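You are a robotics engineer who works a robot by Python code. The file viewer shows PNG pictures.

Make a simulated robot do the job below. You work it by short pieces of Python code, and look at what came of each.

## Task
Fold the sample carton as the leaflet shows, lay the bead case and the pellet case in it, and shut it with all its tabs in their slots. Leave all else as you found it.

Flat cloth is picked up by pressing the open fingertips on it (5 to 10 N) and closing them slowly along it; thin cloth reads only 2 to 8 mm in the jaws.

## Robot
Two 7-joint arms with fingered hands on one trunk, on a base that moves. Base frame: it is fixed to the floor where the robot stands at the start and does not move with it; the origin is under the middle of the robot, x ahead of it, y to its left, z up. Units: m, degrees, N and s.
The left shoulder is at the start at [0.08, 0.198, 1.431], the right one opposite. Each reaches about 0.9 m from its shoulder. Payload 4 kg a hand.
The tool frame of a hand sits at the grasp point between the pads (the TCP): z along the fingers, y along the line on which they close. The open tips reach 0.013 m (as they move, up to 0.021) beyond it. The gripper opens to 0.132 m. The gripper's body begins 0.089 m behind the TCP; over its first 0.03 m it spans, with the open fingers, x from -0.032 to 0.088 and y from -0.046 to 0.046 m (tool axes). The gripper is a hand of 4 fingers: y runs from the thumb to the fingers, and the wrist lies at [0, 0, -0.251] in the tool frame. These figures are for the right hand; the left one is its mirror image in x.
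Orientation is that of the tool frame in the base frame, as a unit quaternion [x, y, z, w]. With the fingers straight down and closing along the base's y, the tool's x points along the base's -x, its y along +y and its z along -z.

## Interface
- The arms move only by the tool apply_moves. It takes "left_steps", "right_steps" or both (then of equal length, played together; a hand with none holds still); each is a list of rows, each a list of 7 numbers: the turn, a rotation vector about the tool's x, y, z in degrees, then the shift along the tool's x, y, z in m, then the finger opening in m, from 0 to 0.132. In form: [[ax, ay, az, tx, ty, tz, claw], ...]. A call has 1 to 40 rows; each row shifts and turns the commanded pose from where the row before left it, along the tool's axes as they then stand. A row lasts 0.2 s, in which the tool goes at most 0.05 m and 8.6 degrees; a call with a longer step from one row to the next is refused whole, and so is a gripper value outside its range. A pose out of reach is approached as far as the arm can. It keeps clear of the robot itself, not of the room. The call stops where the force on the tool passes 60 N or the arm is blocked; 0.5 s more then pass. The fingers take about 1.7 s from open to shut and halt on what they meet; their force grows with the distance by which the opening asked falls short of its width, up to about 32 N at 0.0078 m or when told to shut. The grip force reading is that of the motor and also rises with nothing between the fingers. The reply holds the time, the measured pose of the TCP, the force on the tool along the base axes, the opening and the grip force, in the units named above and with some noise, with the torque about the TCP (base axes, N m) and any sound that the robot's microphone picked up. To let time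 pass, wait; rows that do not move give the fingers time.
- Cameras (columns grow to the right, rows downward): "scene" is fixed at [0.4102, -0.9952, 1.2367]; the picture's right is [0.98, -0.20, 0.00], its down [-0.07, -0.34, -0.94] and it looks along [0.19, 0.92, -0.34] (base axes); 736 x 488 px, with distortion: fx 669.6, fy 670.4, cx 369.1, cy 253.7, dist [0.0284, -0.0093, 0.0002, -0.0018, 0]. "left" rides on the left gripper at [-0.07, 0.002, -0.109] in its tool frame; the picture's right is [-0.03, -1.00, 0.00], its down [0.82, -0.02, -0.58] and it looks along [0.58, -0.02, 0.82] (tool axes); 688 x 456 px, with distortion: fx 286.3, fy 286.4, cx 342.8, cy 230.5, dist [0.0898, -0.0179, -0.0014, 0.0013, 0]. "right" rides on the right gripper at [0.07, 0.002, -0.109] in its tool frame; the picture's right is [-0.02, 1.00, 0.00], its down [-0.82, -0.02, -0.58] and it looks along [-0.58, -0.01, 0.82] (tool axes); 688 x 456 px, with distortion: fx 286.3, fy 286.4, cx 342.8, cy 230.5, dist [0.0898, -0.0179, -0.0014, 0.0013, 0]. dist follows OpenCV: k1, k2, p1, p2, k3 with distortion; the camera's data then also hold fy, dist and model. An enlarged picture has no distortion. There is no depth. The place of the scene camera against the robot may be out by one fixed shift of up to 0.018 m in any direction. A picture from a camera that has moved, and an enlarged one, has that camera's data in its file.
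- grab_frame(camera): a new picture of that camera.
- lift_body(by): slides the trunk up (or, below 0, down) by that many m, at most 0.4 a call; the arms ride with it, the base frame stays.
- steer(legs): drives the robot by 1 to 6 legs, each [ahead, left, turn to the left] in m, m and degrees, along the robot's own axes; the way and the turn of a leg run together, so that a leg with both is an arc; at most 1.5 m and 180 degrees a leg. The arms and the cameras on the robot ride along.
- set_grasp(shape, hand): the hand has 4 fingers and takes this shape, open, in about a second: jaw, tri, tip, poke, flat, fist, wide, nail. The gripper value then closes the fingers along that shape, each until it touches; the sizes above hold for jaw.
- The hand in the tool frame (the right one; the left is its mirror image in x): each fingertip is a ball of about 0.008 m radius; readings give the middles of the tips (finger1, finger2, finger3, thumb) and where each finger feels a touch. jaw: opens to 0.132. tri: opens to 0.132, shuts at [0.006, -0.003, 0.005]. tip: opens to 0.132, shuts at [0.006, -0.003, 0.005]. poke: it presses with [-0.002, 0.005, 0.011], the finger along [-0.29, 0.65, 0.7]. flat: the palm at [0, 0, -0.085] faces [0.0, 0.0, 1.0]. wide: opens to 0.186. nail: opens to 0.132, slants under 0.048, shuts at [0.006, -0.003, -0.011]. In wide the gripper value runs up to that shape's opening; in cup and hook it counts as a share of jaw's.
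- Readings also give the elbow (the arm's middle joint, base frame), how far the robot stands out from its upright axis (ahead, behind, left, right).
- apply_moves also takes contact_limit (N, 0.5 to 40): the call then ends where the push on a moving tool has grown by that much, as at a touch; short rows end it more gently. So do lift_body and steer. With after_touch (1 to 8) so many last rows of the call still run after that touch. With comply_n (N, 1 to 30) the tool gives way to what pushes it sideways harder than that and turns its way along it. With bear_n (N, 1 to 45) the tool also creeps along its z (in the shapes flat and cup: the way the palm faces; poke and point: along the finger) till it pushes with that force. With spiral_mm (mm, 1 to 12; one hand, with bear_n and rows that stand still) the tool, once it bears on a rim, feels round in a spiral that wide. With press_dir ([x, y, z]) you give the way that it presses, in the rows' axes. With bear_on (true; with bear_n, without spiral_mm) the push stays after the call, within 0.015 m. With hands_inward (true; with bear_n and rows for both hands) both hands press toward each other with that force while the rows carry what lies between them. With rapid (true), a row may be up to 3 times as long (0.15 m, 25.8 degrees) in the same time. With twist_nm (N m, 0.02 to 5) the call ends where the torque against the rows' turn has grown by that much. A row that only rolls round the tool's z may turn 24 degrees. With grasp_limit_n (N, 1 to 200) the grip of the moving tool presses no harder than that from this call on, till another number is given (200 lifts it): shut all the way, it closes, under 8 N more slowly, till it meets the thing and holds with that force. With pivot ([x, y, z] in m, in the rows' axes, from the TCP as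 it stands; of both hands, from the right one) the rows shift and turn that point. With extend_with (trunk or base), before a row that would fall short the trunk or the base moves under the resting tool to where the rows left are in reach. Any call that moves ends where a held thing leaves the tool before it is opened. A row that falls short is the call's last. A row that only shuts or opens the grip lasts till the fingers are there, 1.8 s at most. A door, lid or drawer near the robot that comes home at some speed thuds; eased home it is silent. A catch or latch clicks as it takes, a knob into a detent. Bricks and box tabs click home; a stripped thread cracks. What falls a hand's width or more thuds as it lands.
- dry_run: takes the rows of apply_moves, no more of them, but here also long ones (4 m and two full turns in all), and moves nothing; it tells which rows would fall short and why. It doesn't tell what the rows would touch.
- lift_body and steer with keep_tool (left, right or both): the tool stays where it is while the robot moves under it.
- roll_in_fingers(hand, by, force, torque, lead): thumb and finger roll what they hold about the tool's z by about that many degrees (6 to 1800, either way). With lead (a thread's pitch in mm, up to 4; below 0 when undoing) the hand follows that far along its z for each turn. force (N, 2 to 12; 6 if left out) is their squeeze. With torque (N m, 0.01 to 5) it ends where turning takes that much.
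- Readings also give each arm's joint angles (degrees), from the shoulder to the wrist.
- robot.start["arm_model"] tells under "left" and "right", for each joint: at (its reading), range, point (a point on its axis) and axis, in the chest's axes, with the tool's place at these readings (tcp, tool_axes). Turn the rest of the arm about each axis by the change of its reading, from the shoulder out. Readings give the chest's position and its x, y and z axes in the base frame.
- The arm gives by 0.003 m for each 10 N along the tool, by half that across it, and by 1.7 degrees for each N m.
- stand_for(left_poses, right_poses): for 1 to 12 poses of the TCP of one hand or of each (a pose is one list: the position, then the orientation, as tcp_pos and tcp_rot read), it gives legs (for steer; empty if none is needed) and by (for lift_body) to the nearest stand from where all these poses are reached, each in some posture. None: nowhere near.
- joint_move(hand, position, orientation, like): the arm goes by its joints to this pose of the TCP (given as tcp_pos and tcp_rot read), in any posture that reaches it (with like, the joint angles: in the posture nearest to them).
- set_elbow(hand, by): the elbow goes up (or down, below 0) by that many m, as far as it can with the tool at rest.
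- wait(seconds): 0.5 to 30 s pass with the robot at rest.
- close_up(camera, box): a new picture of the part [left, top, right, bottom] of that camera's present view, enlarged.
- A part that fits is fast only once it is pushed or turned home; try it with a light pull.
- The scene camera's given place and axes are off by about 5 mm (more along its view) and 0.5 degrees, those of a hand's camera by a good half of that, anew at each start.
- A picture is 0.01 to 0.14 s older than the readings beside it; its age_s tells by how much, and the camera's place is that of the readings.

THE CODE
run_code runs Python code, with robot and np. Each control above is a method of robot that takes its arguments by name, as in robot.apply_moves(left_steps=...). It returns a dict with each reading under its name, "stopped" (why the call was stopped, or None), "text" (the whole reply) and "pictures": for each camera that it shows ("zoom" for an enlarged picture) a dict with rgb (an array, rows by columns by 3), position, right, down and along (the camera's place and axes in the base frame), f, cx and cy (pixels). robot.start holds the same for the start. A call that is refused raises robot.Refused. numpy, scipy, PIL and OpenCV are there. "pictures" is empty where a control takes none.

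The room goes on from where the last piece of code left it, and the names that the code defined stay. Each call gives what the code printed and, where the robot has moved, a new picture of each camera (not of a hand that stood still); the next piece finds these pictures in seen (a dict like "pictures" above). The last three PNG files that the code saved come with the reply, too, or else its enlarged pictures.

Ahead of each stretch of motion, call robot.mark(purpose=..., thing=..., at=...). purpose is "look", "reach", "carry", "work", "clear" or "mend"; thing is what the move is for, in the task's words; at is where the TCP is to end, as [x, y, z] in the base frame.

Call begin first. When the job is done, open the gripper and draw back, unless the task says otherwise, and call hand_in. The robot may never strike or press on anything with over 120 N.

Request:
begin()

```text
The code runs in /workdir/runs/start0.
t: 0.0
left_tcp_pos: [0.5412, 0.4215, 0.9628]
left_tcp_rot: [0.0, 1.0, 0.0, -0.001]
left_ft_force: [0.1, 1.0, -0.7]
left_wrist_torque: [0.02, 0.01, 0.0]
left_grip_width: 0.132
left_grasp_force: 0.0
left_shape: jaw
left_fingertips: [[-0.0184, 0.0737, 0.0049], [0.018, 0.0735, 0.0048], [0.0181, -0.0739, 0.0048], [-0.0172, -0.0743, 0.0051]]
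left_joint angles: [25.9, 28.1, 7.8, 69.9, 49.7, -134.0, 113.8]
left_elbow: [0.2665, 0.287, 1.1658]
right_tcp_pos: [0.3389, -0.3093, 0.9638]
right_tcp_rot: [0.0, 1.0, -0.001, 0.0]
right_ft_force: [0.0, 0.8, -0.4]
right_wrist_torque: [-0.02, 0.01, 0.02]
right_grip_width: 0.1319
right_grasp_force: 0.0
right_shape: jaw
right_fingertips: [[0.0185, 0.0735, 0.0049], [-0.0175, 0.0734, 0.0043], [-0.0179, -0.0746, 0.0049], [0.0177, -0.0739, 0.0046]]
right_joint angles: [23.5, -40.7, 59.6, 89.1, 52.5, -138.1, -61.0]
right_elbow: [0.0588, -0.19, 1.1559]
trunk travel left (down, up): [-0.84, 0.0]
robot x, y, heading: [-0.0011, 0.0012, 0.1]
stands out: [0.636, 0.275, 0.504, 0.392]
chest position: [0.0026, -0.0007, 1.4298]
chest axes: [[1.0, 0.0, -0.0018], [0.0, 1.0, -0.0005], [0.0018, 0.0005, 1.0]]
at 0 s; pictures: scene, right, left
```

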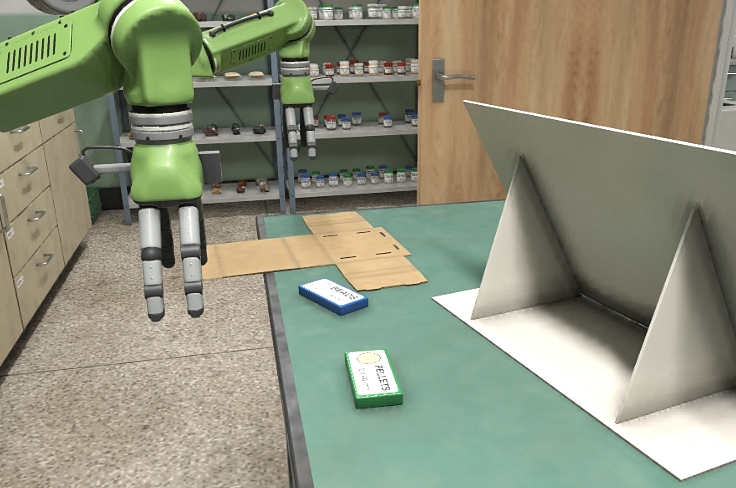

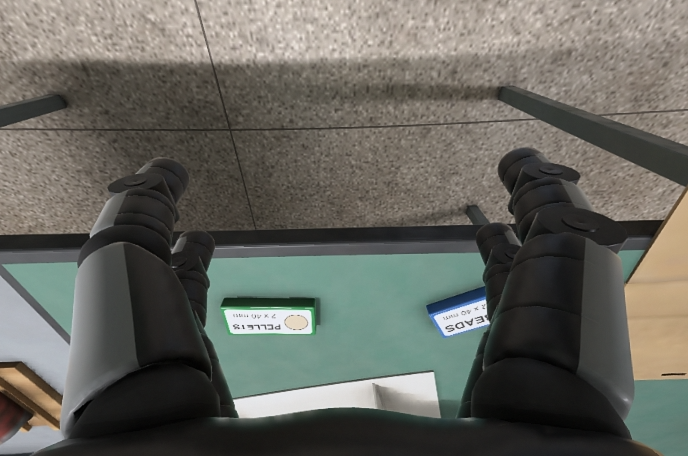

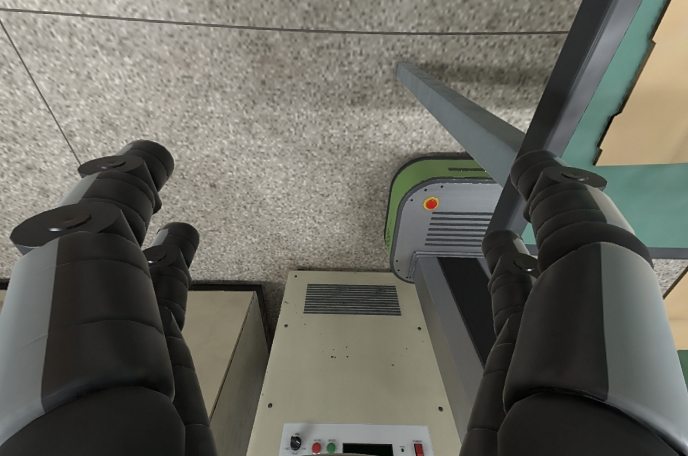

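```python
import numpy as np, cv2
from PIL import Image
print(robot.start.keys())
for k,v in robot.start['pictures'].items():
    print(k,{a:(b if a!='rgb' else b.shape) for a,b in v.items()})
print(robot.start['arm_model'])
r=robot.close_up(camera='scene',box=[190,180,450,330])
Image.fromarray(r['pictures']['zoom']['rgb']).save('z1.png')
print({a:(b if a!='rgb' else b.shape) for a,b in r['pictures']['zoom'].items()})
r=robot.close_up(camera='scene',box=[270,260,450,420])
Image.fromarray(r['pictures']['zoom']['rgb']).save('z2.png')
print(r['text'])
```

```text
dict_keys(['stopped', 'text', 't', 'left_tcp_pos', 'left_tcp_rot', 'left_ft_force', 'left_wrist_torque', 'left_grip_width', 'left_grasp_force', 'left_shape', 'left_fingertips', 'left_joint angles', 'left_elbow', 'right_tcp_pos', 'right_tcp_rot', 'right_ft_force', 'right_wrist_torque', 'right_grip_width', 'right_grasp_force', 'right_shape', 'right_fingertips', 'right_joint angles', 'right_elbow', 'trunk travel left (down, up)', 'robot x, y, heading', 'stands out', 'chest position', 'chest axes', 'pictures', 'arm_model'])
scene {'position': array([ 0.4102, -0.9952,  1.2367]), 'right': array([ 0.9802, -0.198 ,  0.    ]), 'down': array([-0.0682, -0.3375, -0.9389]), 'along': array([ 0.1859,  0.9203, -0.3443]), 'f': 669.6, 'cx': 369.1, 'cy': 253.7, 'fy': 670.4, 'dist': array([ 0.0284, -0.0093,  0.0002, -0.0018,  0.    ]), 'model': 'radial', 'age_s': 0.094, 'rgb': (488, 736, 3)}
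right {'position': array([ 0.268 , -0.3068,  1.0732]), 'right': array([ 0.0244,  0.9997, -0.0013]), 'down': array([ 0.8169, -0.0191,  0.5764]), 'along': array([ 0.5762, -0.0152, -0.8171]), 'f': 286.3, 'cx': 342.8, 'cy': 230.5, 'fy': 286.4, 'dist': array([ 0.0898, -0.0179, -0.0014,  0.0013,  0.    ]), 'model': 'radial', 'age_s': 0.013, 'rgb': (456, 688, 3)}
left {'position': array([0.6085, 0.4221, 1.073 ]), 'right': array([ 0.0251, -0.9997,  0.0016]), 'down': array([-0.816 , -0.0196,  0.5776]), 'along': array([-0.5774, -0.0158, -0.8163]), 'f': 286.3, 'cx': 342.8, 'cy': 230.5, 'fy': 286.4, 'dist': array([ 0.0898, -0.0179, -0.0014,  0.0013,  0.    ]), 'model': 'radial', 'age_s': 0.031, 'rgb': (456, 688, 3)}
{'left': {'at': [25.92, 28.05, 7.82, 69.87, 49.69, -133.97, 113.75], 'range': [[-107.0, 107.0], [-66.0, 124.0], [-26.0, 95.0], [2.0, 147.0], [-164.0, 164.0], [-164.0, 164.0], [-172.0, 172.0]], 'point': [[0.0772, 0.1967, 0.1004], [0.0774, 0.1968, 0.0004], [0.1487, 0.2314, -0.1477], [0.2637, 0.2872, -0.2624], [0.357, 0.3326, -0.2704], [0.5365, 0.4199, -0.2138], [0.5367, 0.4199, -0.2838]], 'axis': [[-0.0018, -0.0005, 1.0], [0.4371, -0.8994, 0.0003], [0.4371, -0.8994, 0.0003], [0.4371, -0.8994, 0.0003], [-0.8652, -0.4206, -0.273], [-0.3501, -0.7929, 0.4988], [-0.0028, -0.0005, 1.0]], 'slides': [False, False, False, False, False, False, False], 'tcp': [0.5372, 0.42, -0.4651], 'tool_axes': [[-1.0, -0.0001, -0.0028], [-0.0001, 1.0, 0.0005], [0.0028, 0.0005, -1.0]]}, 'right': {'at': [23.52, -40.72, 59.58, 89.14, 52.52, -138.07, -61.01], 'range': [[-107.0, 107.0], [-66.0, 124.0], [-26.0, 95.0], [2.0, 147.0], [-164.0, 164.0], [-164.0, 164.0], [-172.0, 172.0]], 'point': [[0.0772, -0.1983, 0.1002], [0.0774, -0.1983, 0.0002], [-0.0228, -0.1545, -0.1273], [0.0585, -0.1897, -0.2744], [0.1538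, -0.2312, -0.2783], [0.3346, -0.31, -0.2139], [0.3349, -0.31, -0.2839]], 'axis': [[0.0018, 0.0005, -1.0], [-0.3991, -0.9169, -0.0012], [-0.3991, -0.9169, -0.0012], [-0.3991, -0.9169, -0.0012], [0.8715, -0.3797, 0.3105], [0.4216, -0.7574, -0.4986], [0.0031, -0.0004, -1.0]], 'slides': [False, False, False, False, False, False, False], 'tcp': [0.3354, -0.3101, -0.4653], 'tool_axes': [[-1.0, -0.0004, -0.0031], [-0.0004, 1.0, -0.0004], [0.0031, -0.0004, -1.0]]}}
{'position': array([ 0.4102, -0.9952,  1.2367]), 'right': array([ 0.9802, -0.198 ,  0.    ]), 'down': array([-0.0682, -0.3375, -0.9389]), 'along': array([ 0.1859,  0.9203, -0.3443]), 'f': 1899.4, 'cx': 506.2, 'cy': 239.4, 'age_s': 0.094, 'rgb': (486, 736, 3)}
3.05 times; it has an f, cx and cy of its own
at 0 s; pictures: z1.png, z2.png
```

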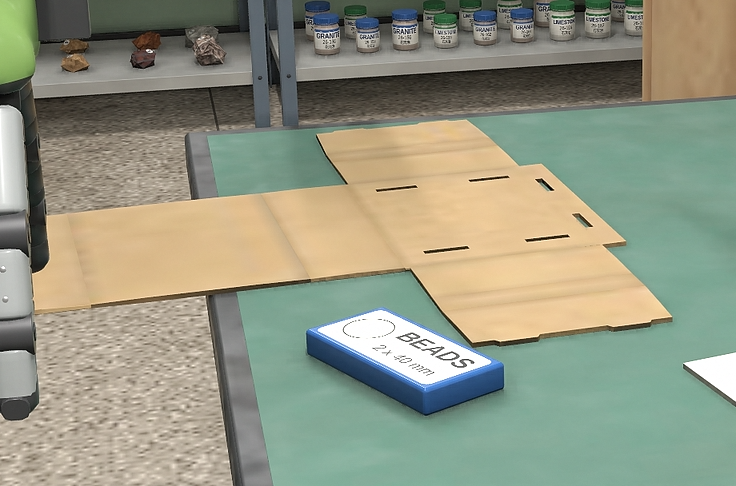

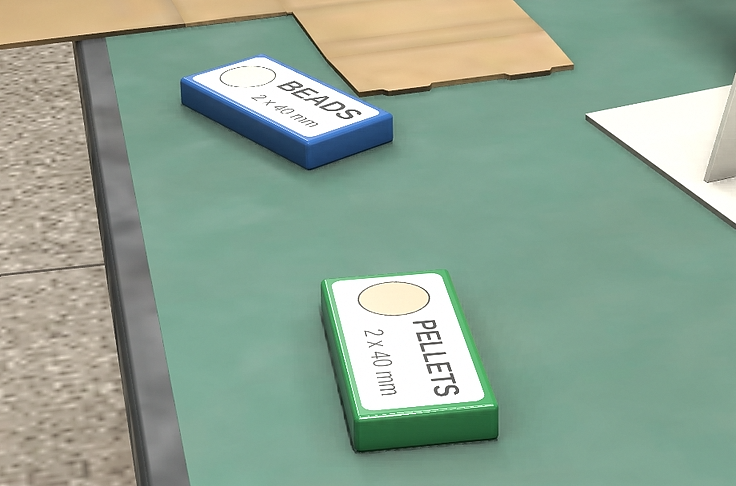

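```python
from scipy.spatial.transform import Rotation as Rot
def ray(p,u,v):
    if 'dist' in p and p.get('dist') is not None:
        K=np.array([[p['f'],0,p['cx']],[0,p.get('fy',p['f']),p['cy']],[0,0,1]])
        xy=cv2.undistortPoints(np.array([[[u,v]]],float),K,np.array(p['dist'],float))[0,0]
    else:
        xy=[(u-p['cx'])/p['f'],(v-p['cy'])/p['f']]
    d=xy[0]*np.array(p['right'])+xy[1]*np.array(p['down'])+np.array(p['along'])
    return np.array(p['position'],float),d/np.linalg.norm(d)
def onz(p,u,v,z):
    o,d=ray(p,u,v); return o+d*(z-o[2])/d[2]
def tri(obs):
    A=np.zeros((3,3));b=np.zeros(3);rs=[]
    for p,u,v in obs:
        o,d=ray(p,u,v);M=np.eye(3)-np.outer(d,d);A+=M;b+=M@o;rs.append((o,M))
    x=np.linalg.solve(A,b)
    return x,[round(float(np.linalg.norm(M@(x-o))),4) for o,M in rs]
def proj(p,X):
    X=np.atleast_2d(np.array(X,float))-np.array(p['position'])
    c=np.stack([X@p['right'],X@p['down'],X@p['along']],1)
    K=np.array([[p['f'],0,p['cx']],[0,p.get('fy',p['f']),p['cy']],[0,0,1]])
    d=np.array(p['dist'],float) if p.get('dist') is not None else np.zeros(5)
    return cv2.projectPoints(c,np.zeros(3),np.zeros(3),K,d)[0][:,0]
np.set_printoptions(precision=4,suppress=True)
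def zoom(cam,box,name):
    r=robot.close_up(camera=cam,box=box); z=r['pictures']['zoom']
    Image.fromarray(z['rgb']).save(name); return z
S0=robot.start['pictures']
zr1=zoom('right',[200,270,340,360],'a.png')
zr2=zoom('right',[400,260,540,350],'b.png')
zl=zoom('left',[488,0,688,260],'c.png')
```

```text
at 0 s; pictures: a.png, b.png, c.png
```

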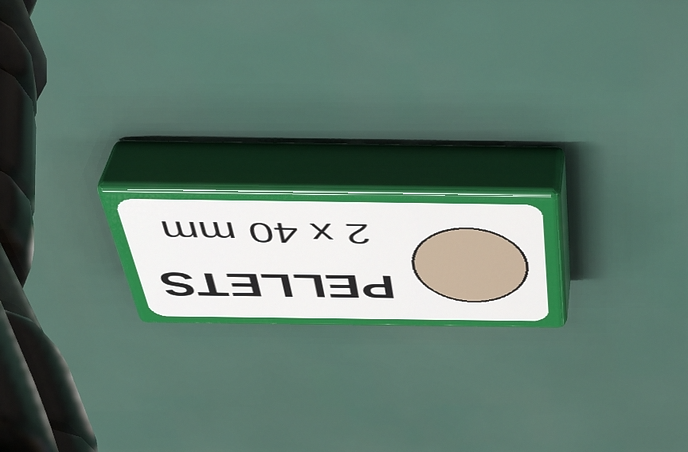

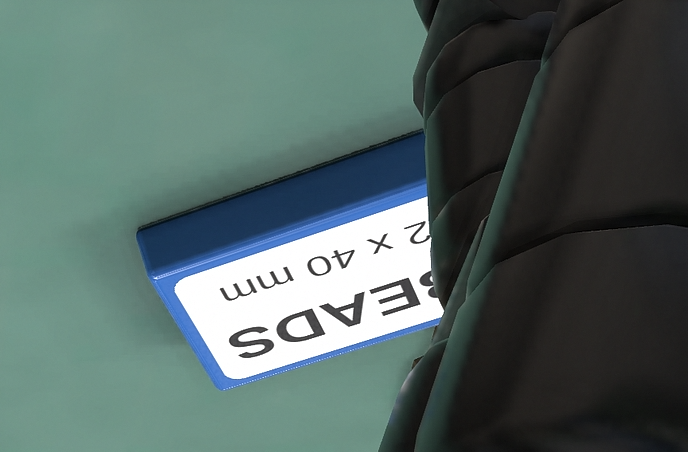

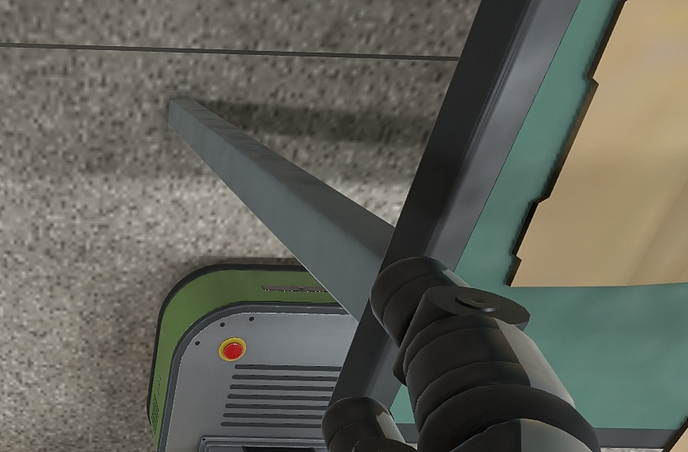

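```python
zs2=zoom('scene',[270,260,450,420],'z2.png')
zs1=zoom('scene',[190,180,450,330],'z1.png')
# pellets circle centre, corners
print(tri([(zs2,394,298),(zr1,470,265)]))
print('pel top corners')
print(tri([(zs2,354,421),(zr1,99,187)]))
print(tri([(zs2,498,408),(zr1,143,322)]))
print(tri([(zs2,322,279),(zr1,556,196)]))
print(tri([(zs2,449,268),(zr1,564,325)]))
print('pel bottom', tri([(zs2,355,451),(zr1,118,141)]))
print('bead', tri([(zs2,307,145),(zr2,151,277)]),tri([(zs2,393,114),(zr2,220,391)]),tri([(zs2,308,169),(zr2,137,232)]))
```

```text
(array([ 0.5347, -0.3634,  0.8756]), [0.0048, 0.0048])
pel top corners
(array([ 0.5064, -0.4382,  0.8755]), [0.0043, 0.0043])
(array([ 0.5535, -0.4408,  0.8755]), [0.0046, 0.0046])
(array([ 0.5122, -0.3426,  0.8751]), [0.0044, 0.0044])
(array([ 0.5591, -0.3445,  0.8746]), [0.0052, 0.0052])
pel bottom (array([ 0.5062, -0.4379,  0.8638]), [0.0048, 0.0048])
bead (array([ 0.5272, -0.2191,  0.8721]), [0.0036, 0.0036]) (array([ 0.5687, -0.1969,  0.8724]), [0.0041, 0.0041]) (array([ 0.5271, -0.2193,  0.8605]), [0.0041, 0.0041])
at 0 s; pictures: z2.png, z1.png
```

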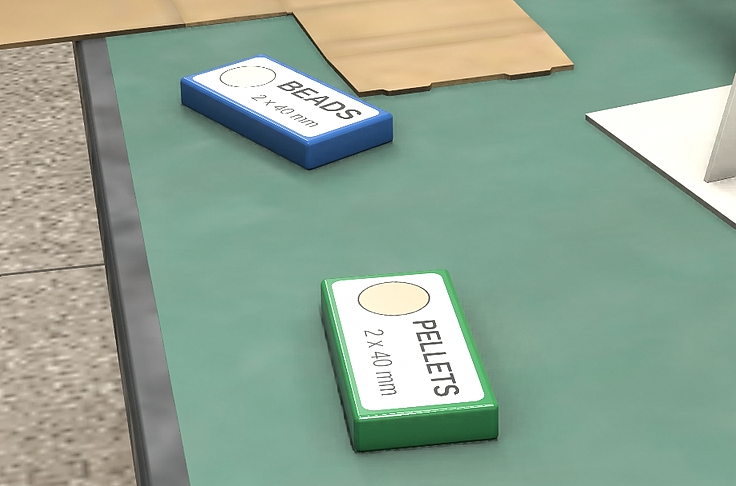

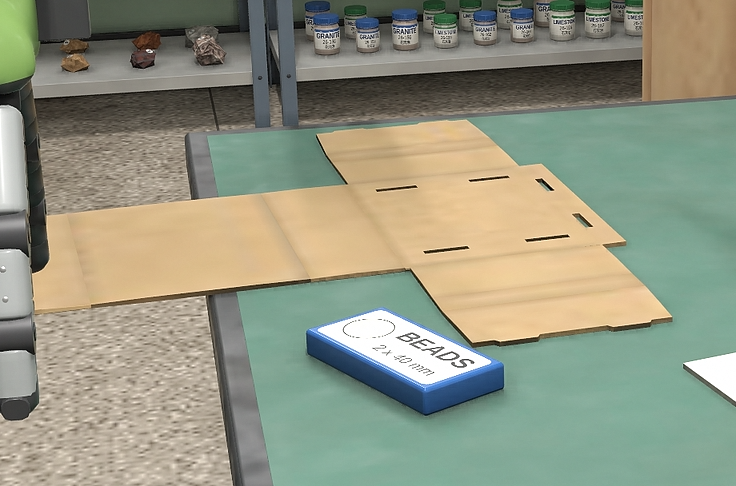

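```python
sc=S0['scene']
Z=0.86
for n,(u,v) in dict(farL1=(317,134),farL2=(467,120),baseL1=(348,183),baseL2=(520,165),lip1=(541,163),lip2=(626,243),baseR2=(603,246),baseR1=(411,268),farR1=(471,343),farR2=(672,319),w1=(262,193),w2=(310,280),l1=(70,212),l2=(90,307),tabl=(186,133),tab2=(208,292)).items():
    print(n,onz(zs1,u,v,Z+0.003))
print('stand')
for n,(u,v) in dict(a=(432,297),b=(690,478),c=(477,288),d=(472,320),e=(582,293),f=(617,422)).items():
    print(n,onz(sc,u,v,Z))
z=zoom('scene',[420,80,736,488],'a.png')
z=zoom('right',[220,350,460,456],'b.png')
z=zoom('right',[560,150,688,456],'c.png')
```

```text
farL1 [0.5279 0.231  0.863 ]
farL2 [0.6328 0.2435 0.863 ]
baseL1 [0.5357 0.123  0.863 ]
baseL2 [0.648  0.1375 0.863 ]
lip1 [0.6621 0.1389 0.863 ]
lip2 [ 0.6776 -0.0156  0.863 ]
baseR2 [ 0.6635 -0.0178  0.863 ]
baseR1 [ 0.5517 -0.0307  0.863 ]
farR1 [ 0.5652 -0.1396  0.863 ]
farR2 [ 0.6718 -0.1294  0.863 ]
w1 [0.4818 0.1142 0.863 ]
w2 [ 0.4955 -0.0378  0.863 ]
l1 [0.367  0.1015 0.863 ]
l2 [ 0.3792 -0.0536  0.863 ]
tabl [0.4416 0.2508 0.863 ]
tab2 [ 0.4406 -0.0445  0.863 ]
stand
a [ 0.6647 -0.1767  0.86  ]
b [ 0.7721 -0.5854  0.86  ]
c [ 0.737  -0.1588  0.86  ]
d [ 0.6944 -0.2571  0.86  ]
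e [ 0.8756 -0.2048  0.86  ]
f [ 0.7554 -0.4989  0.86  ]
at 0 s; pictures: a.png, b.png, c.png
```

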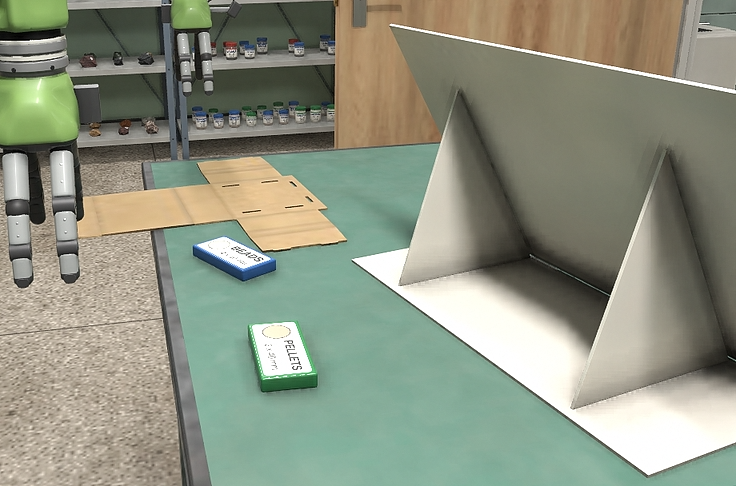

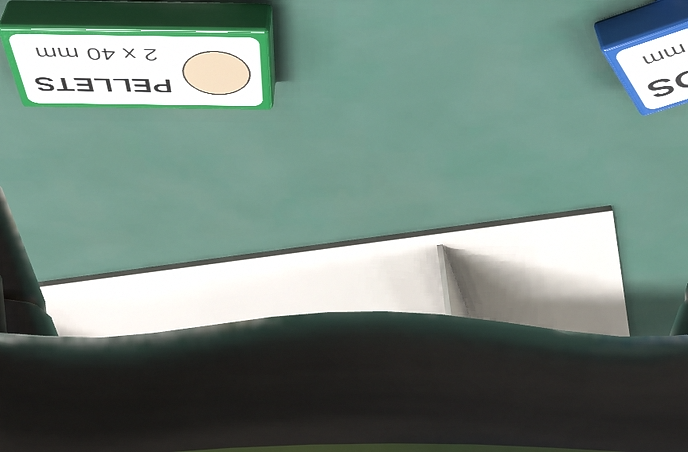

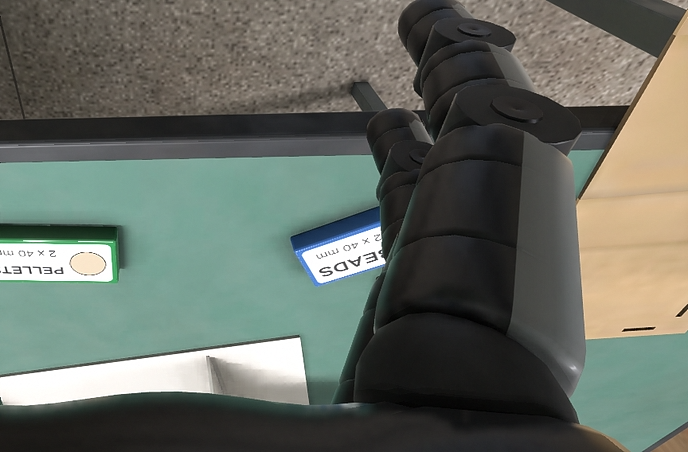

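```python
a=onz(sc,432,297,Z); b=onz(sc,690,478,Z)
s=(b-a)/np.linalg.norm(b-a); n=np.array([-s[1],s[0],0]); print('s',s,'n',n,np.linalg.norm(b-a))
def onplane(p,u,v,P,N):
    o,d=ray(p,u,v); return o+d*((P-o)@N)/(d@N)
top=onplane(sc,464,101,a,s); print('top',top,(top-a)@n)
d=onz(sc,472,320,Z); t1=onplane(sc,520,157,d,s); e=onz(sc,582,293,Z); print('rib top',t1,(t1-a)@n,'rib foot',(e-a)@n,(d-a)@s)
f=onz(sc,617,422,Z); t2=onplane(sc,697,207,f,s); print(t2,(t2-a)@n,(f-a)@s)
AM=robot.start['arm_model']
def fk_chest(h,q,full=False):
    m=AM[h]; R=np.eye(3); t=np.zeros(3); pts=[]; axs=[]
    for i in range(7):
        p=np.array(m['point'][i]); ax=np.array(m['axis'][i]); ax=ax/np.linalg.norm(ax)
        pts.append(R@p+t); axs.append(R@ax)
        Ri=Rot.from_rotvec(ax*np.radians(q[i]-m['at'][i])).as_matrix()
        t=R@(p-Ri@p)+t; R=R@Ri
    P=R@np.array(m['tcp'])+t; RR=R@np.array(m['tool_axes']).T
    if full: return P,RR,np.array(pts),np.array(axs)
    return P,RR
print(fk_chest('left',AM['left']['at']))
for h in ('left','right'):
    print(np.linalg.norm(np.diff(np.array(AM[h]['point']),axis=0),axis=1))
import inspect
print([x for x in dir(robot) if not x.startswith('_')])
```

```text
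s [ 0.254  -0.9672  0.    ] n [0.9672 0.254  0.    ] 0.42262667700460754
top [ 0.701  -0.1671  1.125 ] 0.03748795111813539
rib top [ 0.7493 -0.2426  1.0665] 0.06505432087236937 rib foot 0.19680720174874114 0.08530781059543179
[ 0.8143 -0.4834  1.0681] 0.06673866731995644 0.33471836588524073
(array([ 0.5372,  0.42  , -0.4651]), array([[-1.    , -0.0001,  0.0028],
       [-0.0001,  1.    ,  0.0005],
       [-0.0028,  0.0005, -1.    ]]))
[0.1    0.168  0.1717 0.1041 0.2075 0.07  ]
[0.1    0.168  0.1717 0.104  0.2075 0.07  ]
['Refused', 'start']
at 0 s; pictures: none, as the robot has not moved
```

```python
def rectify(p,x0,x1,y0,y1,z,res=0.0004,name=None,grid=0.02):
    # top view: up = +x, left = +y
    xs=np.arange(x1,x0,-res); ys=np.arange(y1,y0,-res)
    X,Y=np.meshgrid(xs,ys,indexing='ij')
    P=np.stack([X.ravel(),Y.ravel(),np.full(X.size,z)],1)
    uv=proj(p,P).reshape(X.shape+(2,)).astype(np.float32)
    im=cv2.remap(p['rgb'],uv[...,0],uv[...,1],cv2.INTER_CUBIC)
    if name: Image.fromarray(im).save(name)
    return im
za=zoom('scene',[300,200,432,295],'a.png')
zb=zoom('scene',[195,215,327,302],'b.png')
im=rectify(zs1,0.3,0.72,-0.2,0.28,0.863,res=0.0005,name='c.png')
lc=S0['left']
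for z in (0.2,0.25,0.3):
    print(z,onz(lc,388,175,z),onz(lc,430,155,z),onz(lc,395,275,z),onz(lc,440,256,z))
print('leg',onz(lc,400,64,0))
rc=S0['right']
print('legs',onz(rc,502,92,0),onz(rc,64,100,0),onz(rc,470,208,0))
```

```text
0.2 [0.2164 0.2632 0.2   ] [0.2847 0.1415 0.2   ] [-0.2313  0.1817  0.2   ] [-0.1231  0.0191  0.2   ]
0.25 [0.2389 0.2723 0.25  ] [0.3033 0.1575 0.25  ] [-0.1832  0.1955  0.25  ] [-0.0812  0.0422  0.25  ]
0.3 [0.2613 0.2814 0.3   ] [0.3218 0.1736 0.3   ] [-0.1351  0.2092  0.3   ] [-0.0393  0.0653  0.3   ]
leg [0.5021 0.236  0.    ]
legs [0.4767 0.2137 0.    ] [ 0.4781 -1.2351  0.    ] [0.9204 0.2189 0.    ]
at 0 s; pictures: a.png, b.png, c.png
```

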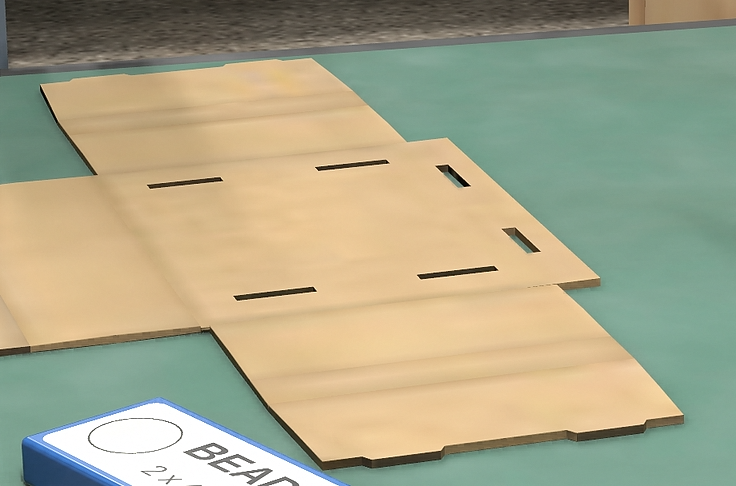

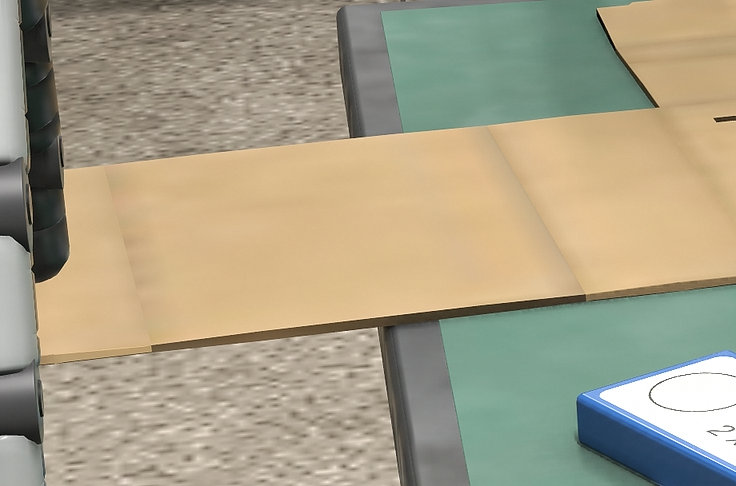

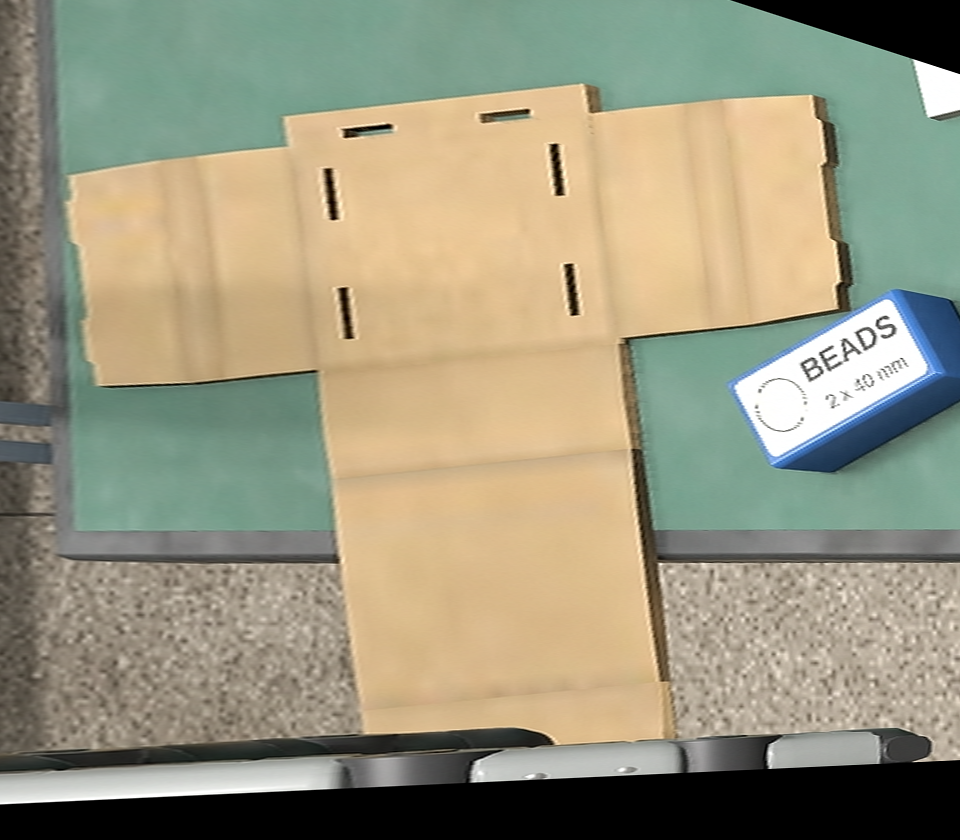

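```python
from scipy.optimize import least_squares
from scipy.spatial.transform import Slerp
ST=dict(robot.start)
def upd(r):
    for k,v in r.items():
        if k not in('pictures','text'): ST[k]=v
    return r
def pose(h): return np.array(ST[h+'_tcp_pos'],float),Rot.from_quat(ST[h+'_tcp_rot']).as_matrix()
def chest(): return np.array(ST['chest position'],float),np.array(ST['chest axes'],float).T
def fk(h,q,C=None):
    c,Rc=C if C is not None else chest()
    P,R,pts,axs=fk_chest(h,q,True); return c+Rc@P,Rc@R,c+pts@Rc.T
def ik(h,P,R,q0=None,C=None,w=2e-5):
    q0=np.array(ST[h+'_joint angles'] if q0 is None else q0,float)
    rg=np.array(AM[h]['range']); lo=rg[:,0]+2; hi=rg[:,1]-2
    def f(q):
        p,r,_=fk(h,q,C)
        return np.r_[p-P,0.2*Rot.from_matrix(r@R.T).as_rotvec(),w*(q-q0)]
    s=least_squares(f,np.clip(q0,lo+.01,hi-.01),bounds=(lo,hi))
    return s.x,float(np.linalg.norm(s.fun[:6]))
def Rz(a): return Rot.from_euler('z',a,degrees=True).as_matrix()
def Ry(a): return Rot.from_euler('y',a,degrees=True).as_matrix()
def Rx(a): return Rot.from_euler('x',a,degrees=True).as_matrix()
RD=np.diag([-1.,1,-1])
CAM={}
for h in('left','right'):
    P,R=pose(h); p=S0[h]
    CAM[h]=(R.T@(p['position']-P),R.T@p['right'],R.T@p['down'],R.T@p['along'])
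    print(h,CAM[h])
def camat(h,P,R):
    c=CAM[h]; d={k:v for k,v in S0[h].items() if k!='rgb'}
    d.update(position=P+R@c[0],right=R@c[1],down=R@c[2],along=R@c[3]); return d
up=np.array([0,0,1.])
L=[a+n*0.197, a+n*0.197+s*0.42, a+n*0.037+s*0.42+up*0.265, a+n*0.037+up*0.265]
L=np.array(L); LC=L.mean(0); LN=np.cross(L[3]-L[0],L[1]-L[0]); LN/=np.linalg.norm(LN); LN*=np.sign(LN[2]); print(LC,LN)
C1=(np.array([0.1326,0,1.43]),np.eye(3))
for P,R in [((0.85,-0.12,1.22),Rz(30)@Ry(-25)@RD),((0.85,-0.10,1.2),Rz(45)@Ry(-15)@RD),((0.85,-0.10,1.22),Rx(-25)@Ry(-30)@RD),((0.88,-0.13,1.25),Rx(-25)@Ry(-30)@RD),((0.9,-0.1,1.22),Rx(-30)@Ry(-30)@RD)]:
    P=np.array(P); q,e=ik('left',P,R,C=C1); c=camat('left',P,R); v=c['position']-LC
    print(P,q.round(0),round(e,4),'cos',v@LN/np.linalg.norm(v),np.linalg.norm(v)); print(proj(c,L).round(0).tolist())
```

```text
left (array([-0.0671,  0.0006, -0.1103]), array([-0.0251, -0.9997, -0.0017]), array([ 0.8172, -0.0196, -0.576 ]), array([ 0.5758, -0.0158,  0.8175]))
right (array([ 0.0709,  0.0023, -0.1094]), array([-0.0244,  0.9997, -0.0007]), array([-0.8169, -0.0203, -0.5764]), array([-0.5762, -0.0136,  0.8171]))
[ 0.8312 -0.3501  0.9925] [0.828  0.2174 0.5169]
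[ 0.85 -0.12  1.22] [-31. 107. -24.   4.   7. -84. 170.] 0.0371 cos 0.6085220235849184 0.4290118233261387
[[344.0, 187.0], [583.0, 256.0], [765.0, 510.0], [296.0, 377.0]]
[ 0.85 -0.1   1.2 ] [-25. 106. -24.   4.  20. -84. 170.] 0.0704 cos 0.6175213290858274 0.4336072098891087
[[354.0, 160.0], [554.0, 283.0], [624.0, 530.0], [269.0, 356.0]]
[ 0.85 -0.1   1.22] [ -22.   47.   13.   66.   44. -108.  156.] 0.0 cos 0.5694591975515712 0.46053495010764356
[[259.0, 201.0], [451.0, 156.0], [618.0, 241.0], [360.0, 379.0]]
[ 0.88 -0.13  1.25] [ -23.   60.    7.   54.   40. -102.  154.] 0.0 cos 0.633490833078698 0.46737632429099984
[[237.0, 219.0], [430.0, 170.0], [577.0, 260.0], [315.0, 400.0]]
[ 0.9  -0.1   1.22] [-18.  57.   6.  54.  43. -95. 147.] 0.0 cos 0.6471755972126351 0.4683588021004918
[[239.0, 233.0], [426.0, 180.0], [575.0, 271.0], [347.0, 434.0]]
at 0 s; pictures: none, as the robot has not moved
```

```python
from scipy.optimize import minimize
rg=np.array(AM['left']['range'])
def cost(q):
    P,R,pts=fk('left',q,C1); c=camat('left',P,R); v=c['position']-LC
    X=L-c['position']; cc=np.stack([X@c['right'],X@c['down'],X@c['along']],1)
    uv=cc[:,:2]/np.maximum(cc[:,2:],0.05)*286+np.array([343,230])
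    pen=np.sum(np.maximum(0,uv[:,0]-475)**2+np.maximum(0,205-uv[:,0])**2+np.maximum(0,uv[:,1]-380)**2+np.maximum(0,20-uv[:,1])**2)
    cosv=v@LN/np.linalg.norm(v)
    return pen*1e-3-3*cosv+2e-5*np.sum((q-np.array(AM['left']['at']))**2)+100*max(0,1.2-P[2])**2
res=minimize(cost,np.array([-18,57,6,54,43,-95,147.]),bounds=[(a_+8,b_-8) if i!=3 else (25,140) for i,(a_,b_) in enumerate(rg)])
q=res.x; P,R,pts=fk('left',q,C1); c=camat('left',P,R); v=c['position']-LC
print(q,P,R,v@LN/np.linalg.norm(v),np.linalg.norm(v)); print(proj(c,L).round(0)); print(Rot.from_matrix(R@RD.T).as_rotvec(degrees=True))
print(proj(c,[[0.6,0.05,0.86],[0.55,0.23,0.86],[0.62,-0.13,0.86]]))
```

```text
[-11.2584  79.4356  -3.5492  33.1077  63.2756 -88.6523 122.5382] [ 0.9303 -0.0959  1.2996] [[-0.8902  0.2504  0.3806]
 [-0.0785  0.7386 -0.6696]
 [-0.4487 -0.626  -0.6378]] 0.7043926698069058 0.5393605166406807
[[202. 258.]
 [356. 159.]
 [478. 210.]
 [337. 384.]]
[-42.4431 -27.1686  -5.6313]
[[127.8481 466.9476]
 [-47.5782 632.7763]
 [243.9104 374.5845]]
at 0 s; pictures: none, as the robot has not moved
```

```python
CMD={}; GR={'left':0.132,'right':0.132}
def sync(*hs):
    for h in (hs or ('left','right')): CMD[h]=pose(h)
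def rows_from(h,poses,start=None):
    P,R=start or CMD[h]; out=[]
    for P1,R1,g in poses:
        rv=Rot.from_matrix(R.T@R1).as_rotvec(degrees=True); t=R.T@(np.array(P1)-P)
        out.append([float(x) for x in np.r_[rv,t,g]]); P,R=np.array(P1,float),R1
    return out
def seg(P0,R0,g0,P1,R1,g1,n=None,v=0.04,w=7.0,ease=True):
    P0=np.array(P0,float);P1=np.array(P1,float)
    d=np.linalg.norm(P1-P0); rv=Rot.from_matrix(R1@R0.T).as_rotvec(); an=np.degrees(np.linalg.norm(rv))
    if n is None: n=max(1,int(np.ceil(max(d/v,an/w)*(1.25 if ease else 1))))
    out=[]
    for i in range(1,n+1):
        t=i/n
        if ease: t=0.5*t+0.5*(3*t*t-2*t**3)
        out.append((P0+(P1-P0)*t,Rot.from_rotvec(rv*t).as_matrix()@R0,g0+(g1-g0)*t))
    return out
def path(h,wps,v=0.04,w=7.0,ease=True):
    P,R=CMD[h]; g=GR[h]; out=[]
    for wp in wps:
        P1=np.array(wp[0],float) if wp[0] is not None else P
        R1=wp[1] if len(wp)>1 and wp[1] is not None else R
        g1=wp[2] if len(wp)>2 and wp[2] is not None else g
        nn=wp[3] if len(wp)>3 else None
        out+=seg(P,R,g,P1,R1,g1,nn,v,w,ease); P,R,g=P1,R1,g1
    return out
def show(r=None,hs=('left','right')):
    if r is not None: print('t',r.get('t'),'stopped:',r.get('stopped'))
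    for h in hs:
        P,R=pose(h); e=P-CMD[h][0]; er=Rot.from_matrix(R@CMD[h][1].T).as_rotvec(degrees=True)
        print(h,P,'err',(e*1000).round(1),er.round(1),'F',ST[h+'_ft_force'],'T',ST[h+'_wrist_torque'],'w',ST[h+'_grip_width'],'gf',ST[h+'_grasp_force'],'q',ST[h+'_joint angles'])
    if r is not None:
        for l in r['text'].split('\n'):
            if not any(l.startswith(k) for k in('t:','left_tcp','right_tcp','left_ft','right_ft','left_wrist','right_wrist','left_gr','right_gr','left_sh','right_sh','left_fingertips','right_fingertips','left_joint','right_joint','left_elbow','right_elbow','trunk travel','robot x','stands out','chest')): print('  >',l)
def play(left=None,right=None,quiet=False,**kw):
    ps={h:p for h,p in(('left',left),('right',right)) if p}
    n=max(len(p) for p in ps.values())
    for h in ps: ps[h]=list(ps[h])+[ps[h][-1]]*(n-len(ps[h]))
    for i in range(0,n,40):
        args={h+'_steps':rows_from(h,ps[h][i:i+40]) for h in ps}
        r=upd(robot.apply_moves(**args,**kw))
        for h in ps:
            e=ps[h][i:i+40][-1]; CMD[h]=(np.array(e[0],float),e[1]); GR[h]=e[2]
        if r['stopped']:
            if not quiet: show(r,ps)
            sync(*ps); return r
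    if not quiet: show(r,ps)
    return r
def dry(left=None,right=None):
    ps={h:p for h,p in(('left',left),('right',right)) if p}
    n=max(len(p) for p in ps.values())
    for h in ps: ps[h]=list(ps[h])+[ps[h][-1]]*(n-len(ps[h]))
    r=robot.dry_run(**{h+'_steps':rows_from(h,ps[h]) for h in ps}); print(r['text']); return r
def mark(p,t,at): robot.mark(purpose=p,thing=t,at=[float(x) for x in at])
mark('reach','sample carton',[0.671,0.4215,0.963])
r=upd(robot.steer(legs=[[0.13,0,0]])); sync(); show(r); print(ST['robot x, y, heading'],ST['chest position'])
Rl=Rot.from_rotvec([-42,-27,-5.6],degrees=True).as_matrix()@RD
pl=path('left',[([0.92,-0.09,1.285],Rl)])
dry(left=pl)
```

```text
t 2.7 stopped: None
left [0.6692 0.4221 0.9622] err [0. 0. 0.] [0. 0. 0.] F [0.5, -0.4, -0.5] T [0.02, -0.02, 0.01] w 0.132 gf 0.0 q [25.9, 27.9, 8.3, 70.1, 50.4, -135.0, 114.5]
right [ 0.4701 -0.3083  0.9633] err [0. 0. 0.] [0. 0. 0.] F [-0.1, 0.2, 0.2] T [0.0, -0.02, -0.01] w 0.1319 gf 0.0 q [23.5, -40.3, 59.2, 89.9, 53.6, -139.6, -59.9]
[0.1315, -0.0, -0.1] [0.1351, -0.0003, 1.4277]
every row is in reach
left fingertips at the last pose, as now bent (base frame): [[0.955, -0.038, 1.246], [0.923, -0.04, 1.23], [0.886, -0.151, 1.322], [0.918, -0.148, 1.338]]
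at 3 s; pictures: scene, right, left
```

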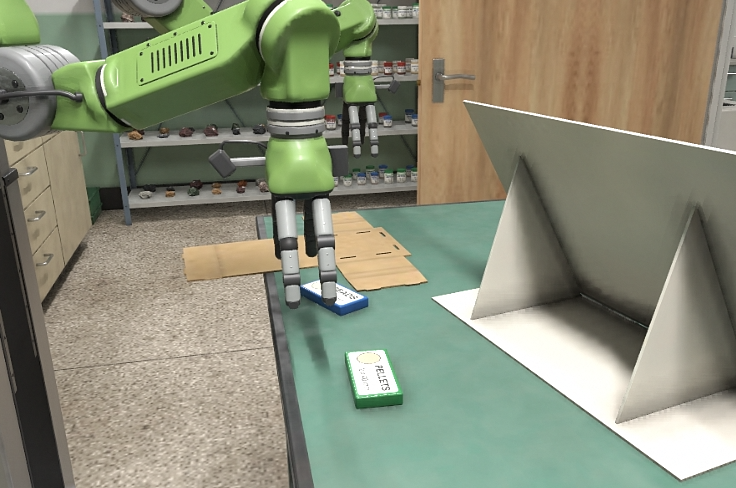

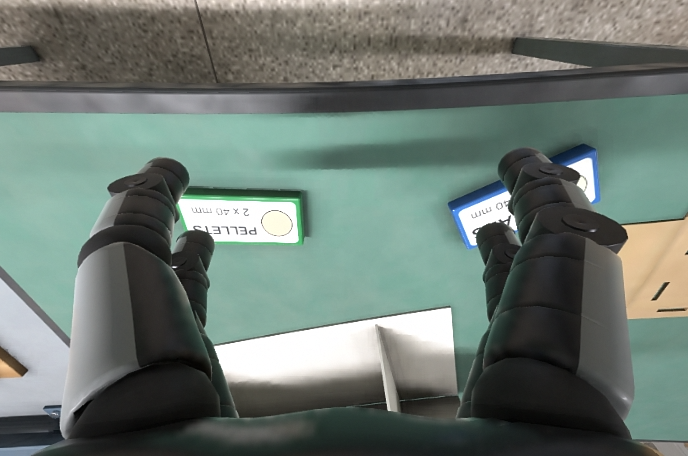

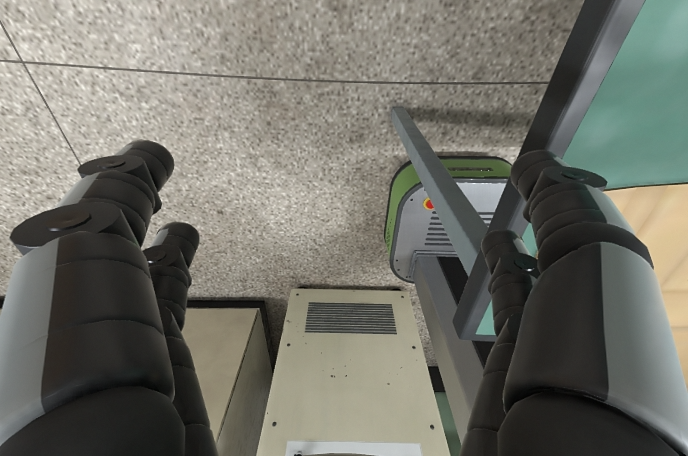

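```python
S1=dict(seen)
zr3=zoom('right',[170,170,320,270],'a.png')
zr4=zoom('right',[430,130,620,260],'b.png')
zs3=zoom('scene',[170,215,300,300],'c.png')
K=np.array([[0.528,0.231,0.86],[0.633,0.243,0.86],[0.678,-0.016,0.86],[0.672,-0.13,0.86],[0.565,-0.14,0.86],[0.31,0.09,0.86],[0.33,-0.06,0.86]])
for i,(P,R,g) in enumerate(pl):
    print(i,P,proj(camat('left',P,R),K).round(0).astype(int).tolist())
```

```text
0 [0.676  0.4082 0.9709] [[505, 279], [534, 188], [917, 132], [986, 150], [916, 253], [555, 390], [674, 386]]
1 [0.6843 0.3912 0.9817] [[478, 277], [498, 191], [849, 134], [952, 144], [861, 247], [534, 384], [645, 377]]
2 [0.6941 0.3713 0.9942] [[450, 277], [462, 196], [773, 139], [884, 144], [799, 241], [511, 380], [614, 369]]
3 [0.705  0.349  1.0083] [[423, 278], [427, 202], [700, 146], [805, 148], [737, 238], [488, 376], [583, 363]]
4 [0.717  0.3245 1.0237] [[395, 281], [393, 209], [634, 155], [729, 154], [679, 236], [465, 374], [553, 358]]
5 [0.7299 0.2982 1.0403] [[368, 286], [361, 218], [576, 164], [661, 161], [626, 236], [442, 374], [524, 355]]
6 [0.7435 0.2704 1.0578] [[341, 293], [330, 228], [526, 174], [602, 170], [579, 239], [420, 376], [496, 354]]
7 [0.7577 0.2414 1.0761] [[316, 303], [301, 240], [482, 185], [552, 179], [537, 243], [398, 381], [471, 356]]
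8 [0.7723 0.2116 1.0949] [[290, 314], [272, 254], [444, 196], [508, 189], [500, 248], [377, 388], [447, 359]]
9 [0.7871 0.1813 1.114 ] [[264, 329], [243, 270], [410, 208], [470, 200], [468, 256], [357, 398], [424, 365]]
10 [0.8021 0.1508 1.1332] [[238, 345], [214, 288], [379, 221], [437, 212], [439, 264], [337, 410], [403, 373]]
11 [0.8169 0.1205 1.1523] [[212, 365], [184, 309], [351, 235], [408, 224], [413, 274], [317, 425], [383, 383]]
12 [0.8315 0.0907 1.1711] [[185, 388], [154, 332], [325, 250], [381, 236], [389, 285], [298, 442], [365, 396]]
13 [0.8457 0.0617 1.1894] [[157, 414], [122, 358], [301, 265], [357, 250], [367, 297], [280, 462], [347, 410]]
14 [0.8593 0.0339 1.2069] [[128, 443], [89, 387], [278, 282], [336, 263], [348, 310], [261, 485], [331, 425]]
15 [0.8722 0.0076 1.2235] [[98, 475], [54, 418], [256, 299], [315, 278], [329, 324], [243, 509], [316, 443]]
16 [ 0.8842 -0.0169  1.2389] [[67, 510], [19, 453], [236, 316], [297, 292], [313, 338], [226, 536], [301, 461]]
17 [ 0.8951 -0.0392  1.253 ] [[37, 546], [-17, 488], [216, 334], [280, 306], [298, 353], [209, 564], [288, 480]]
18 [ 0.9049 -0.0591  1.2655] [[9, 582], [-50, 524], [198, 352], [265, 320], [284, 367], [193, 591], [276, 499]]
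19 [ 0.9132 -0.0761  1.2763] [[-16, 614], [-79, 556], [182, 368], [252, 333], [272, 380], [179, 617], [265, 517]]
20 [ 0.92  -0.09   1.285] [[-36, 642], [-102, 583], [168, 383], [242, 344], [263, 391], [167, 641], [256, 533]]
at 3 s; pictures: a.png, b.png, c.png
```

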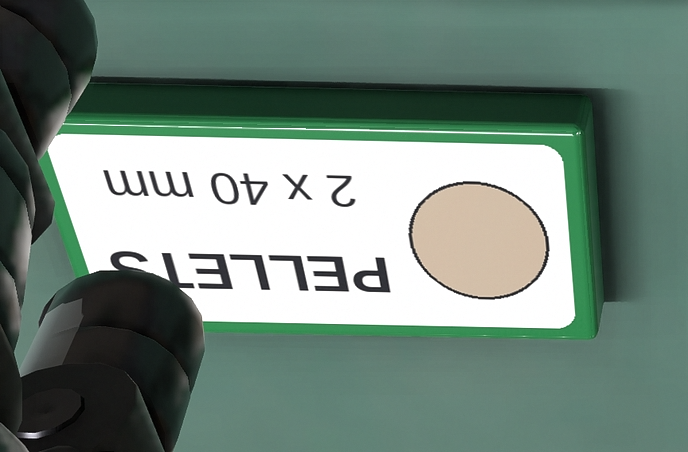

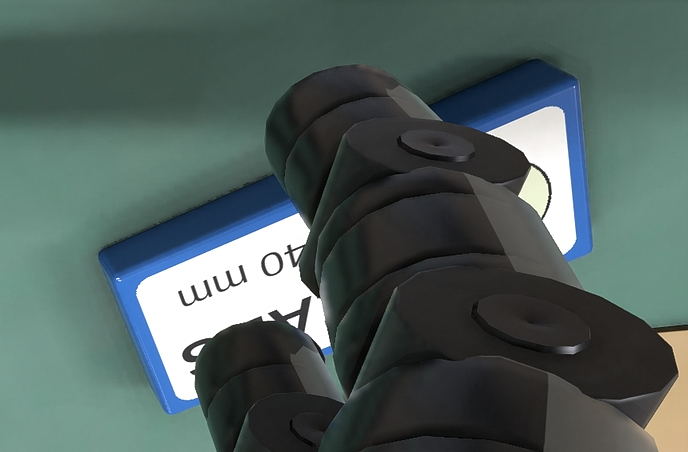

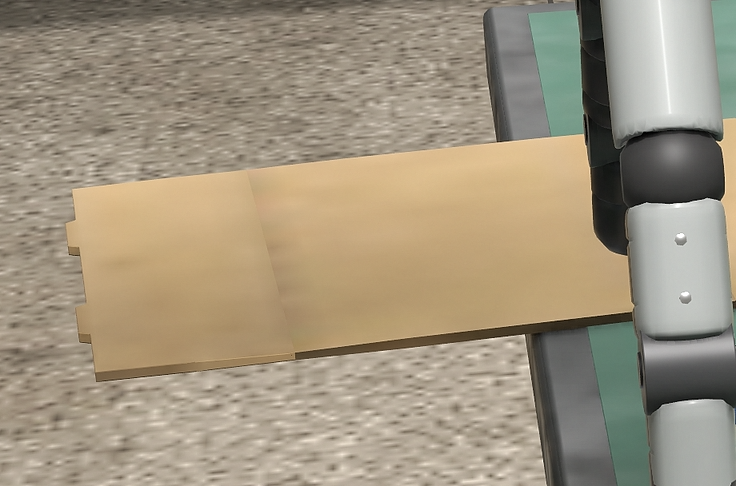

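```python
mark('look','leaflet',[0.92,-0.09,1.285])
r=play(left=pl[:10])
LA=r['pictures']['left'] if 'left' in r['pictures'] else robot.grab_frame(camera='left')['pictures']['left']
print(r['pictures'].keys())
Image.fromarray(LA['rgb']).save('a.png')
LA1=zoom('left',[225,190,485,410],'b.png')
LA2=zoom('left',[290,205,430,320],'c.png')
LA3=zoom('left',[225,245,345,345],'x.png')
LA4=zoom('left',[380,185,490,280],'x.png')
LA5=zoom('left',[320,290,450,410],'x.png')
r=play(left=pl[10:])
LB=zoom('left',[190,150,490,400],'d.png')
```

```text
t 5.8 stopped: None
left [0.7863 0.1798 1.1155] err [-0.8 -1.5  1.5] [0.  0.  0.1] F [-0.5, 0.0, -0.6] T [0.0, 0.0, 0.01] w 0.132 gf 0.0 q [7.2, 30.7, 27.2, 63.1, 77.3, -141.0, 144.5]
  > left joints allow a turn about the tool's z of: [320.0, -30.0]
dict_keys([])
t 9.0 stopped: None
left [ 0.9203 -0.0903  1.2882] err [ 0.3 -0.3  3.2] [0.2 0.  0.1] F [0.1, 0.3, -0.5] T [0.02, 0.02, 0.0] w 0.132 gf 0.0 q [-11.3, 69.9, 7.9, 35.1, 63.7, -92.8, 126.5]
  > left joints allow a turn about the tool's z of: [300.0, -50.0]
at 9 s; pictures: scene, left, c.png, x.png, d.png
```

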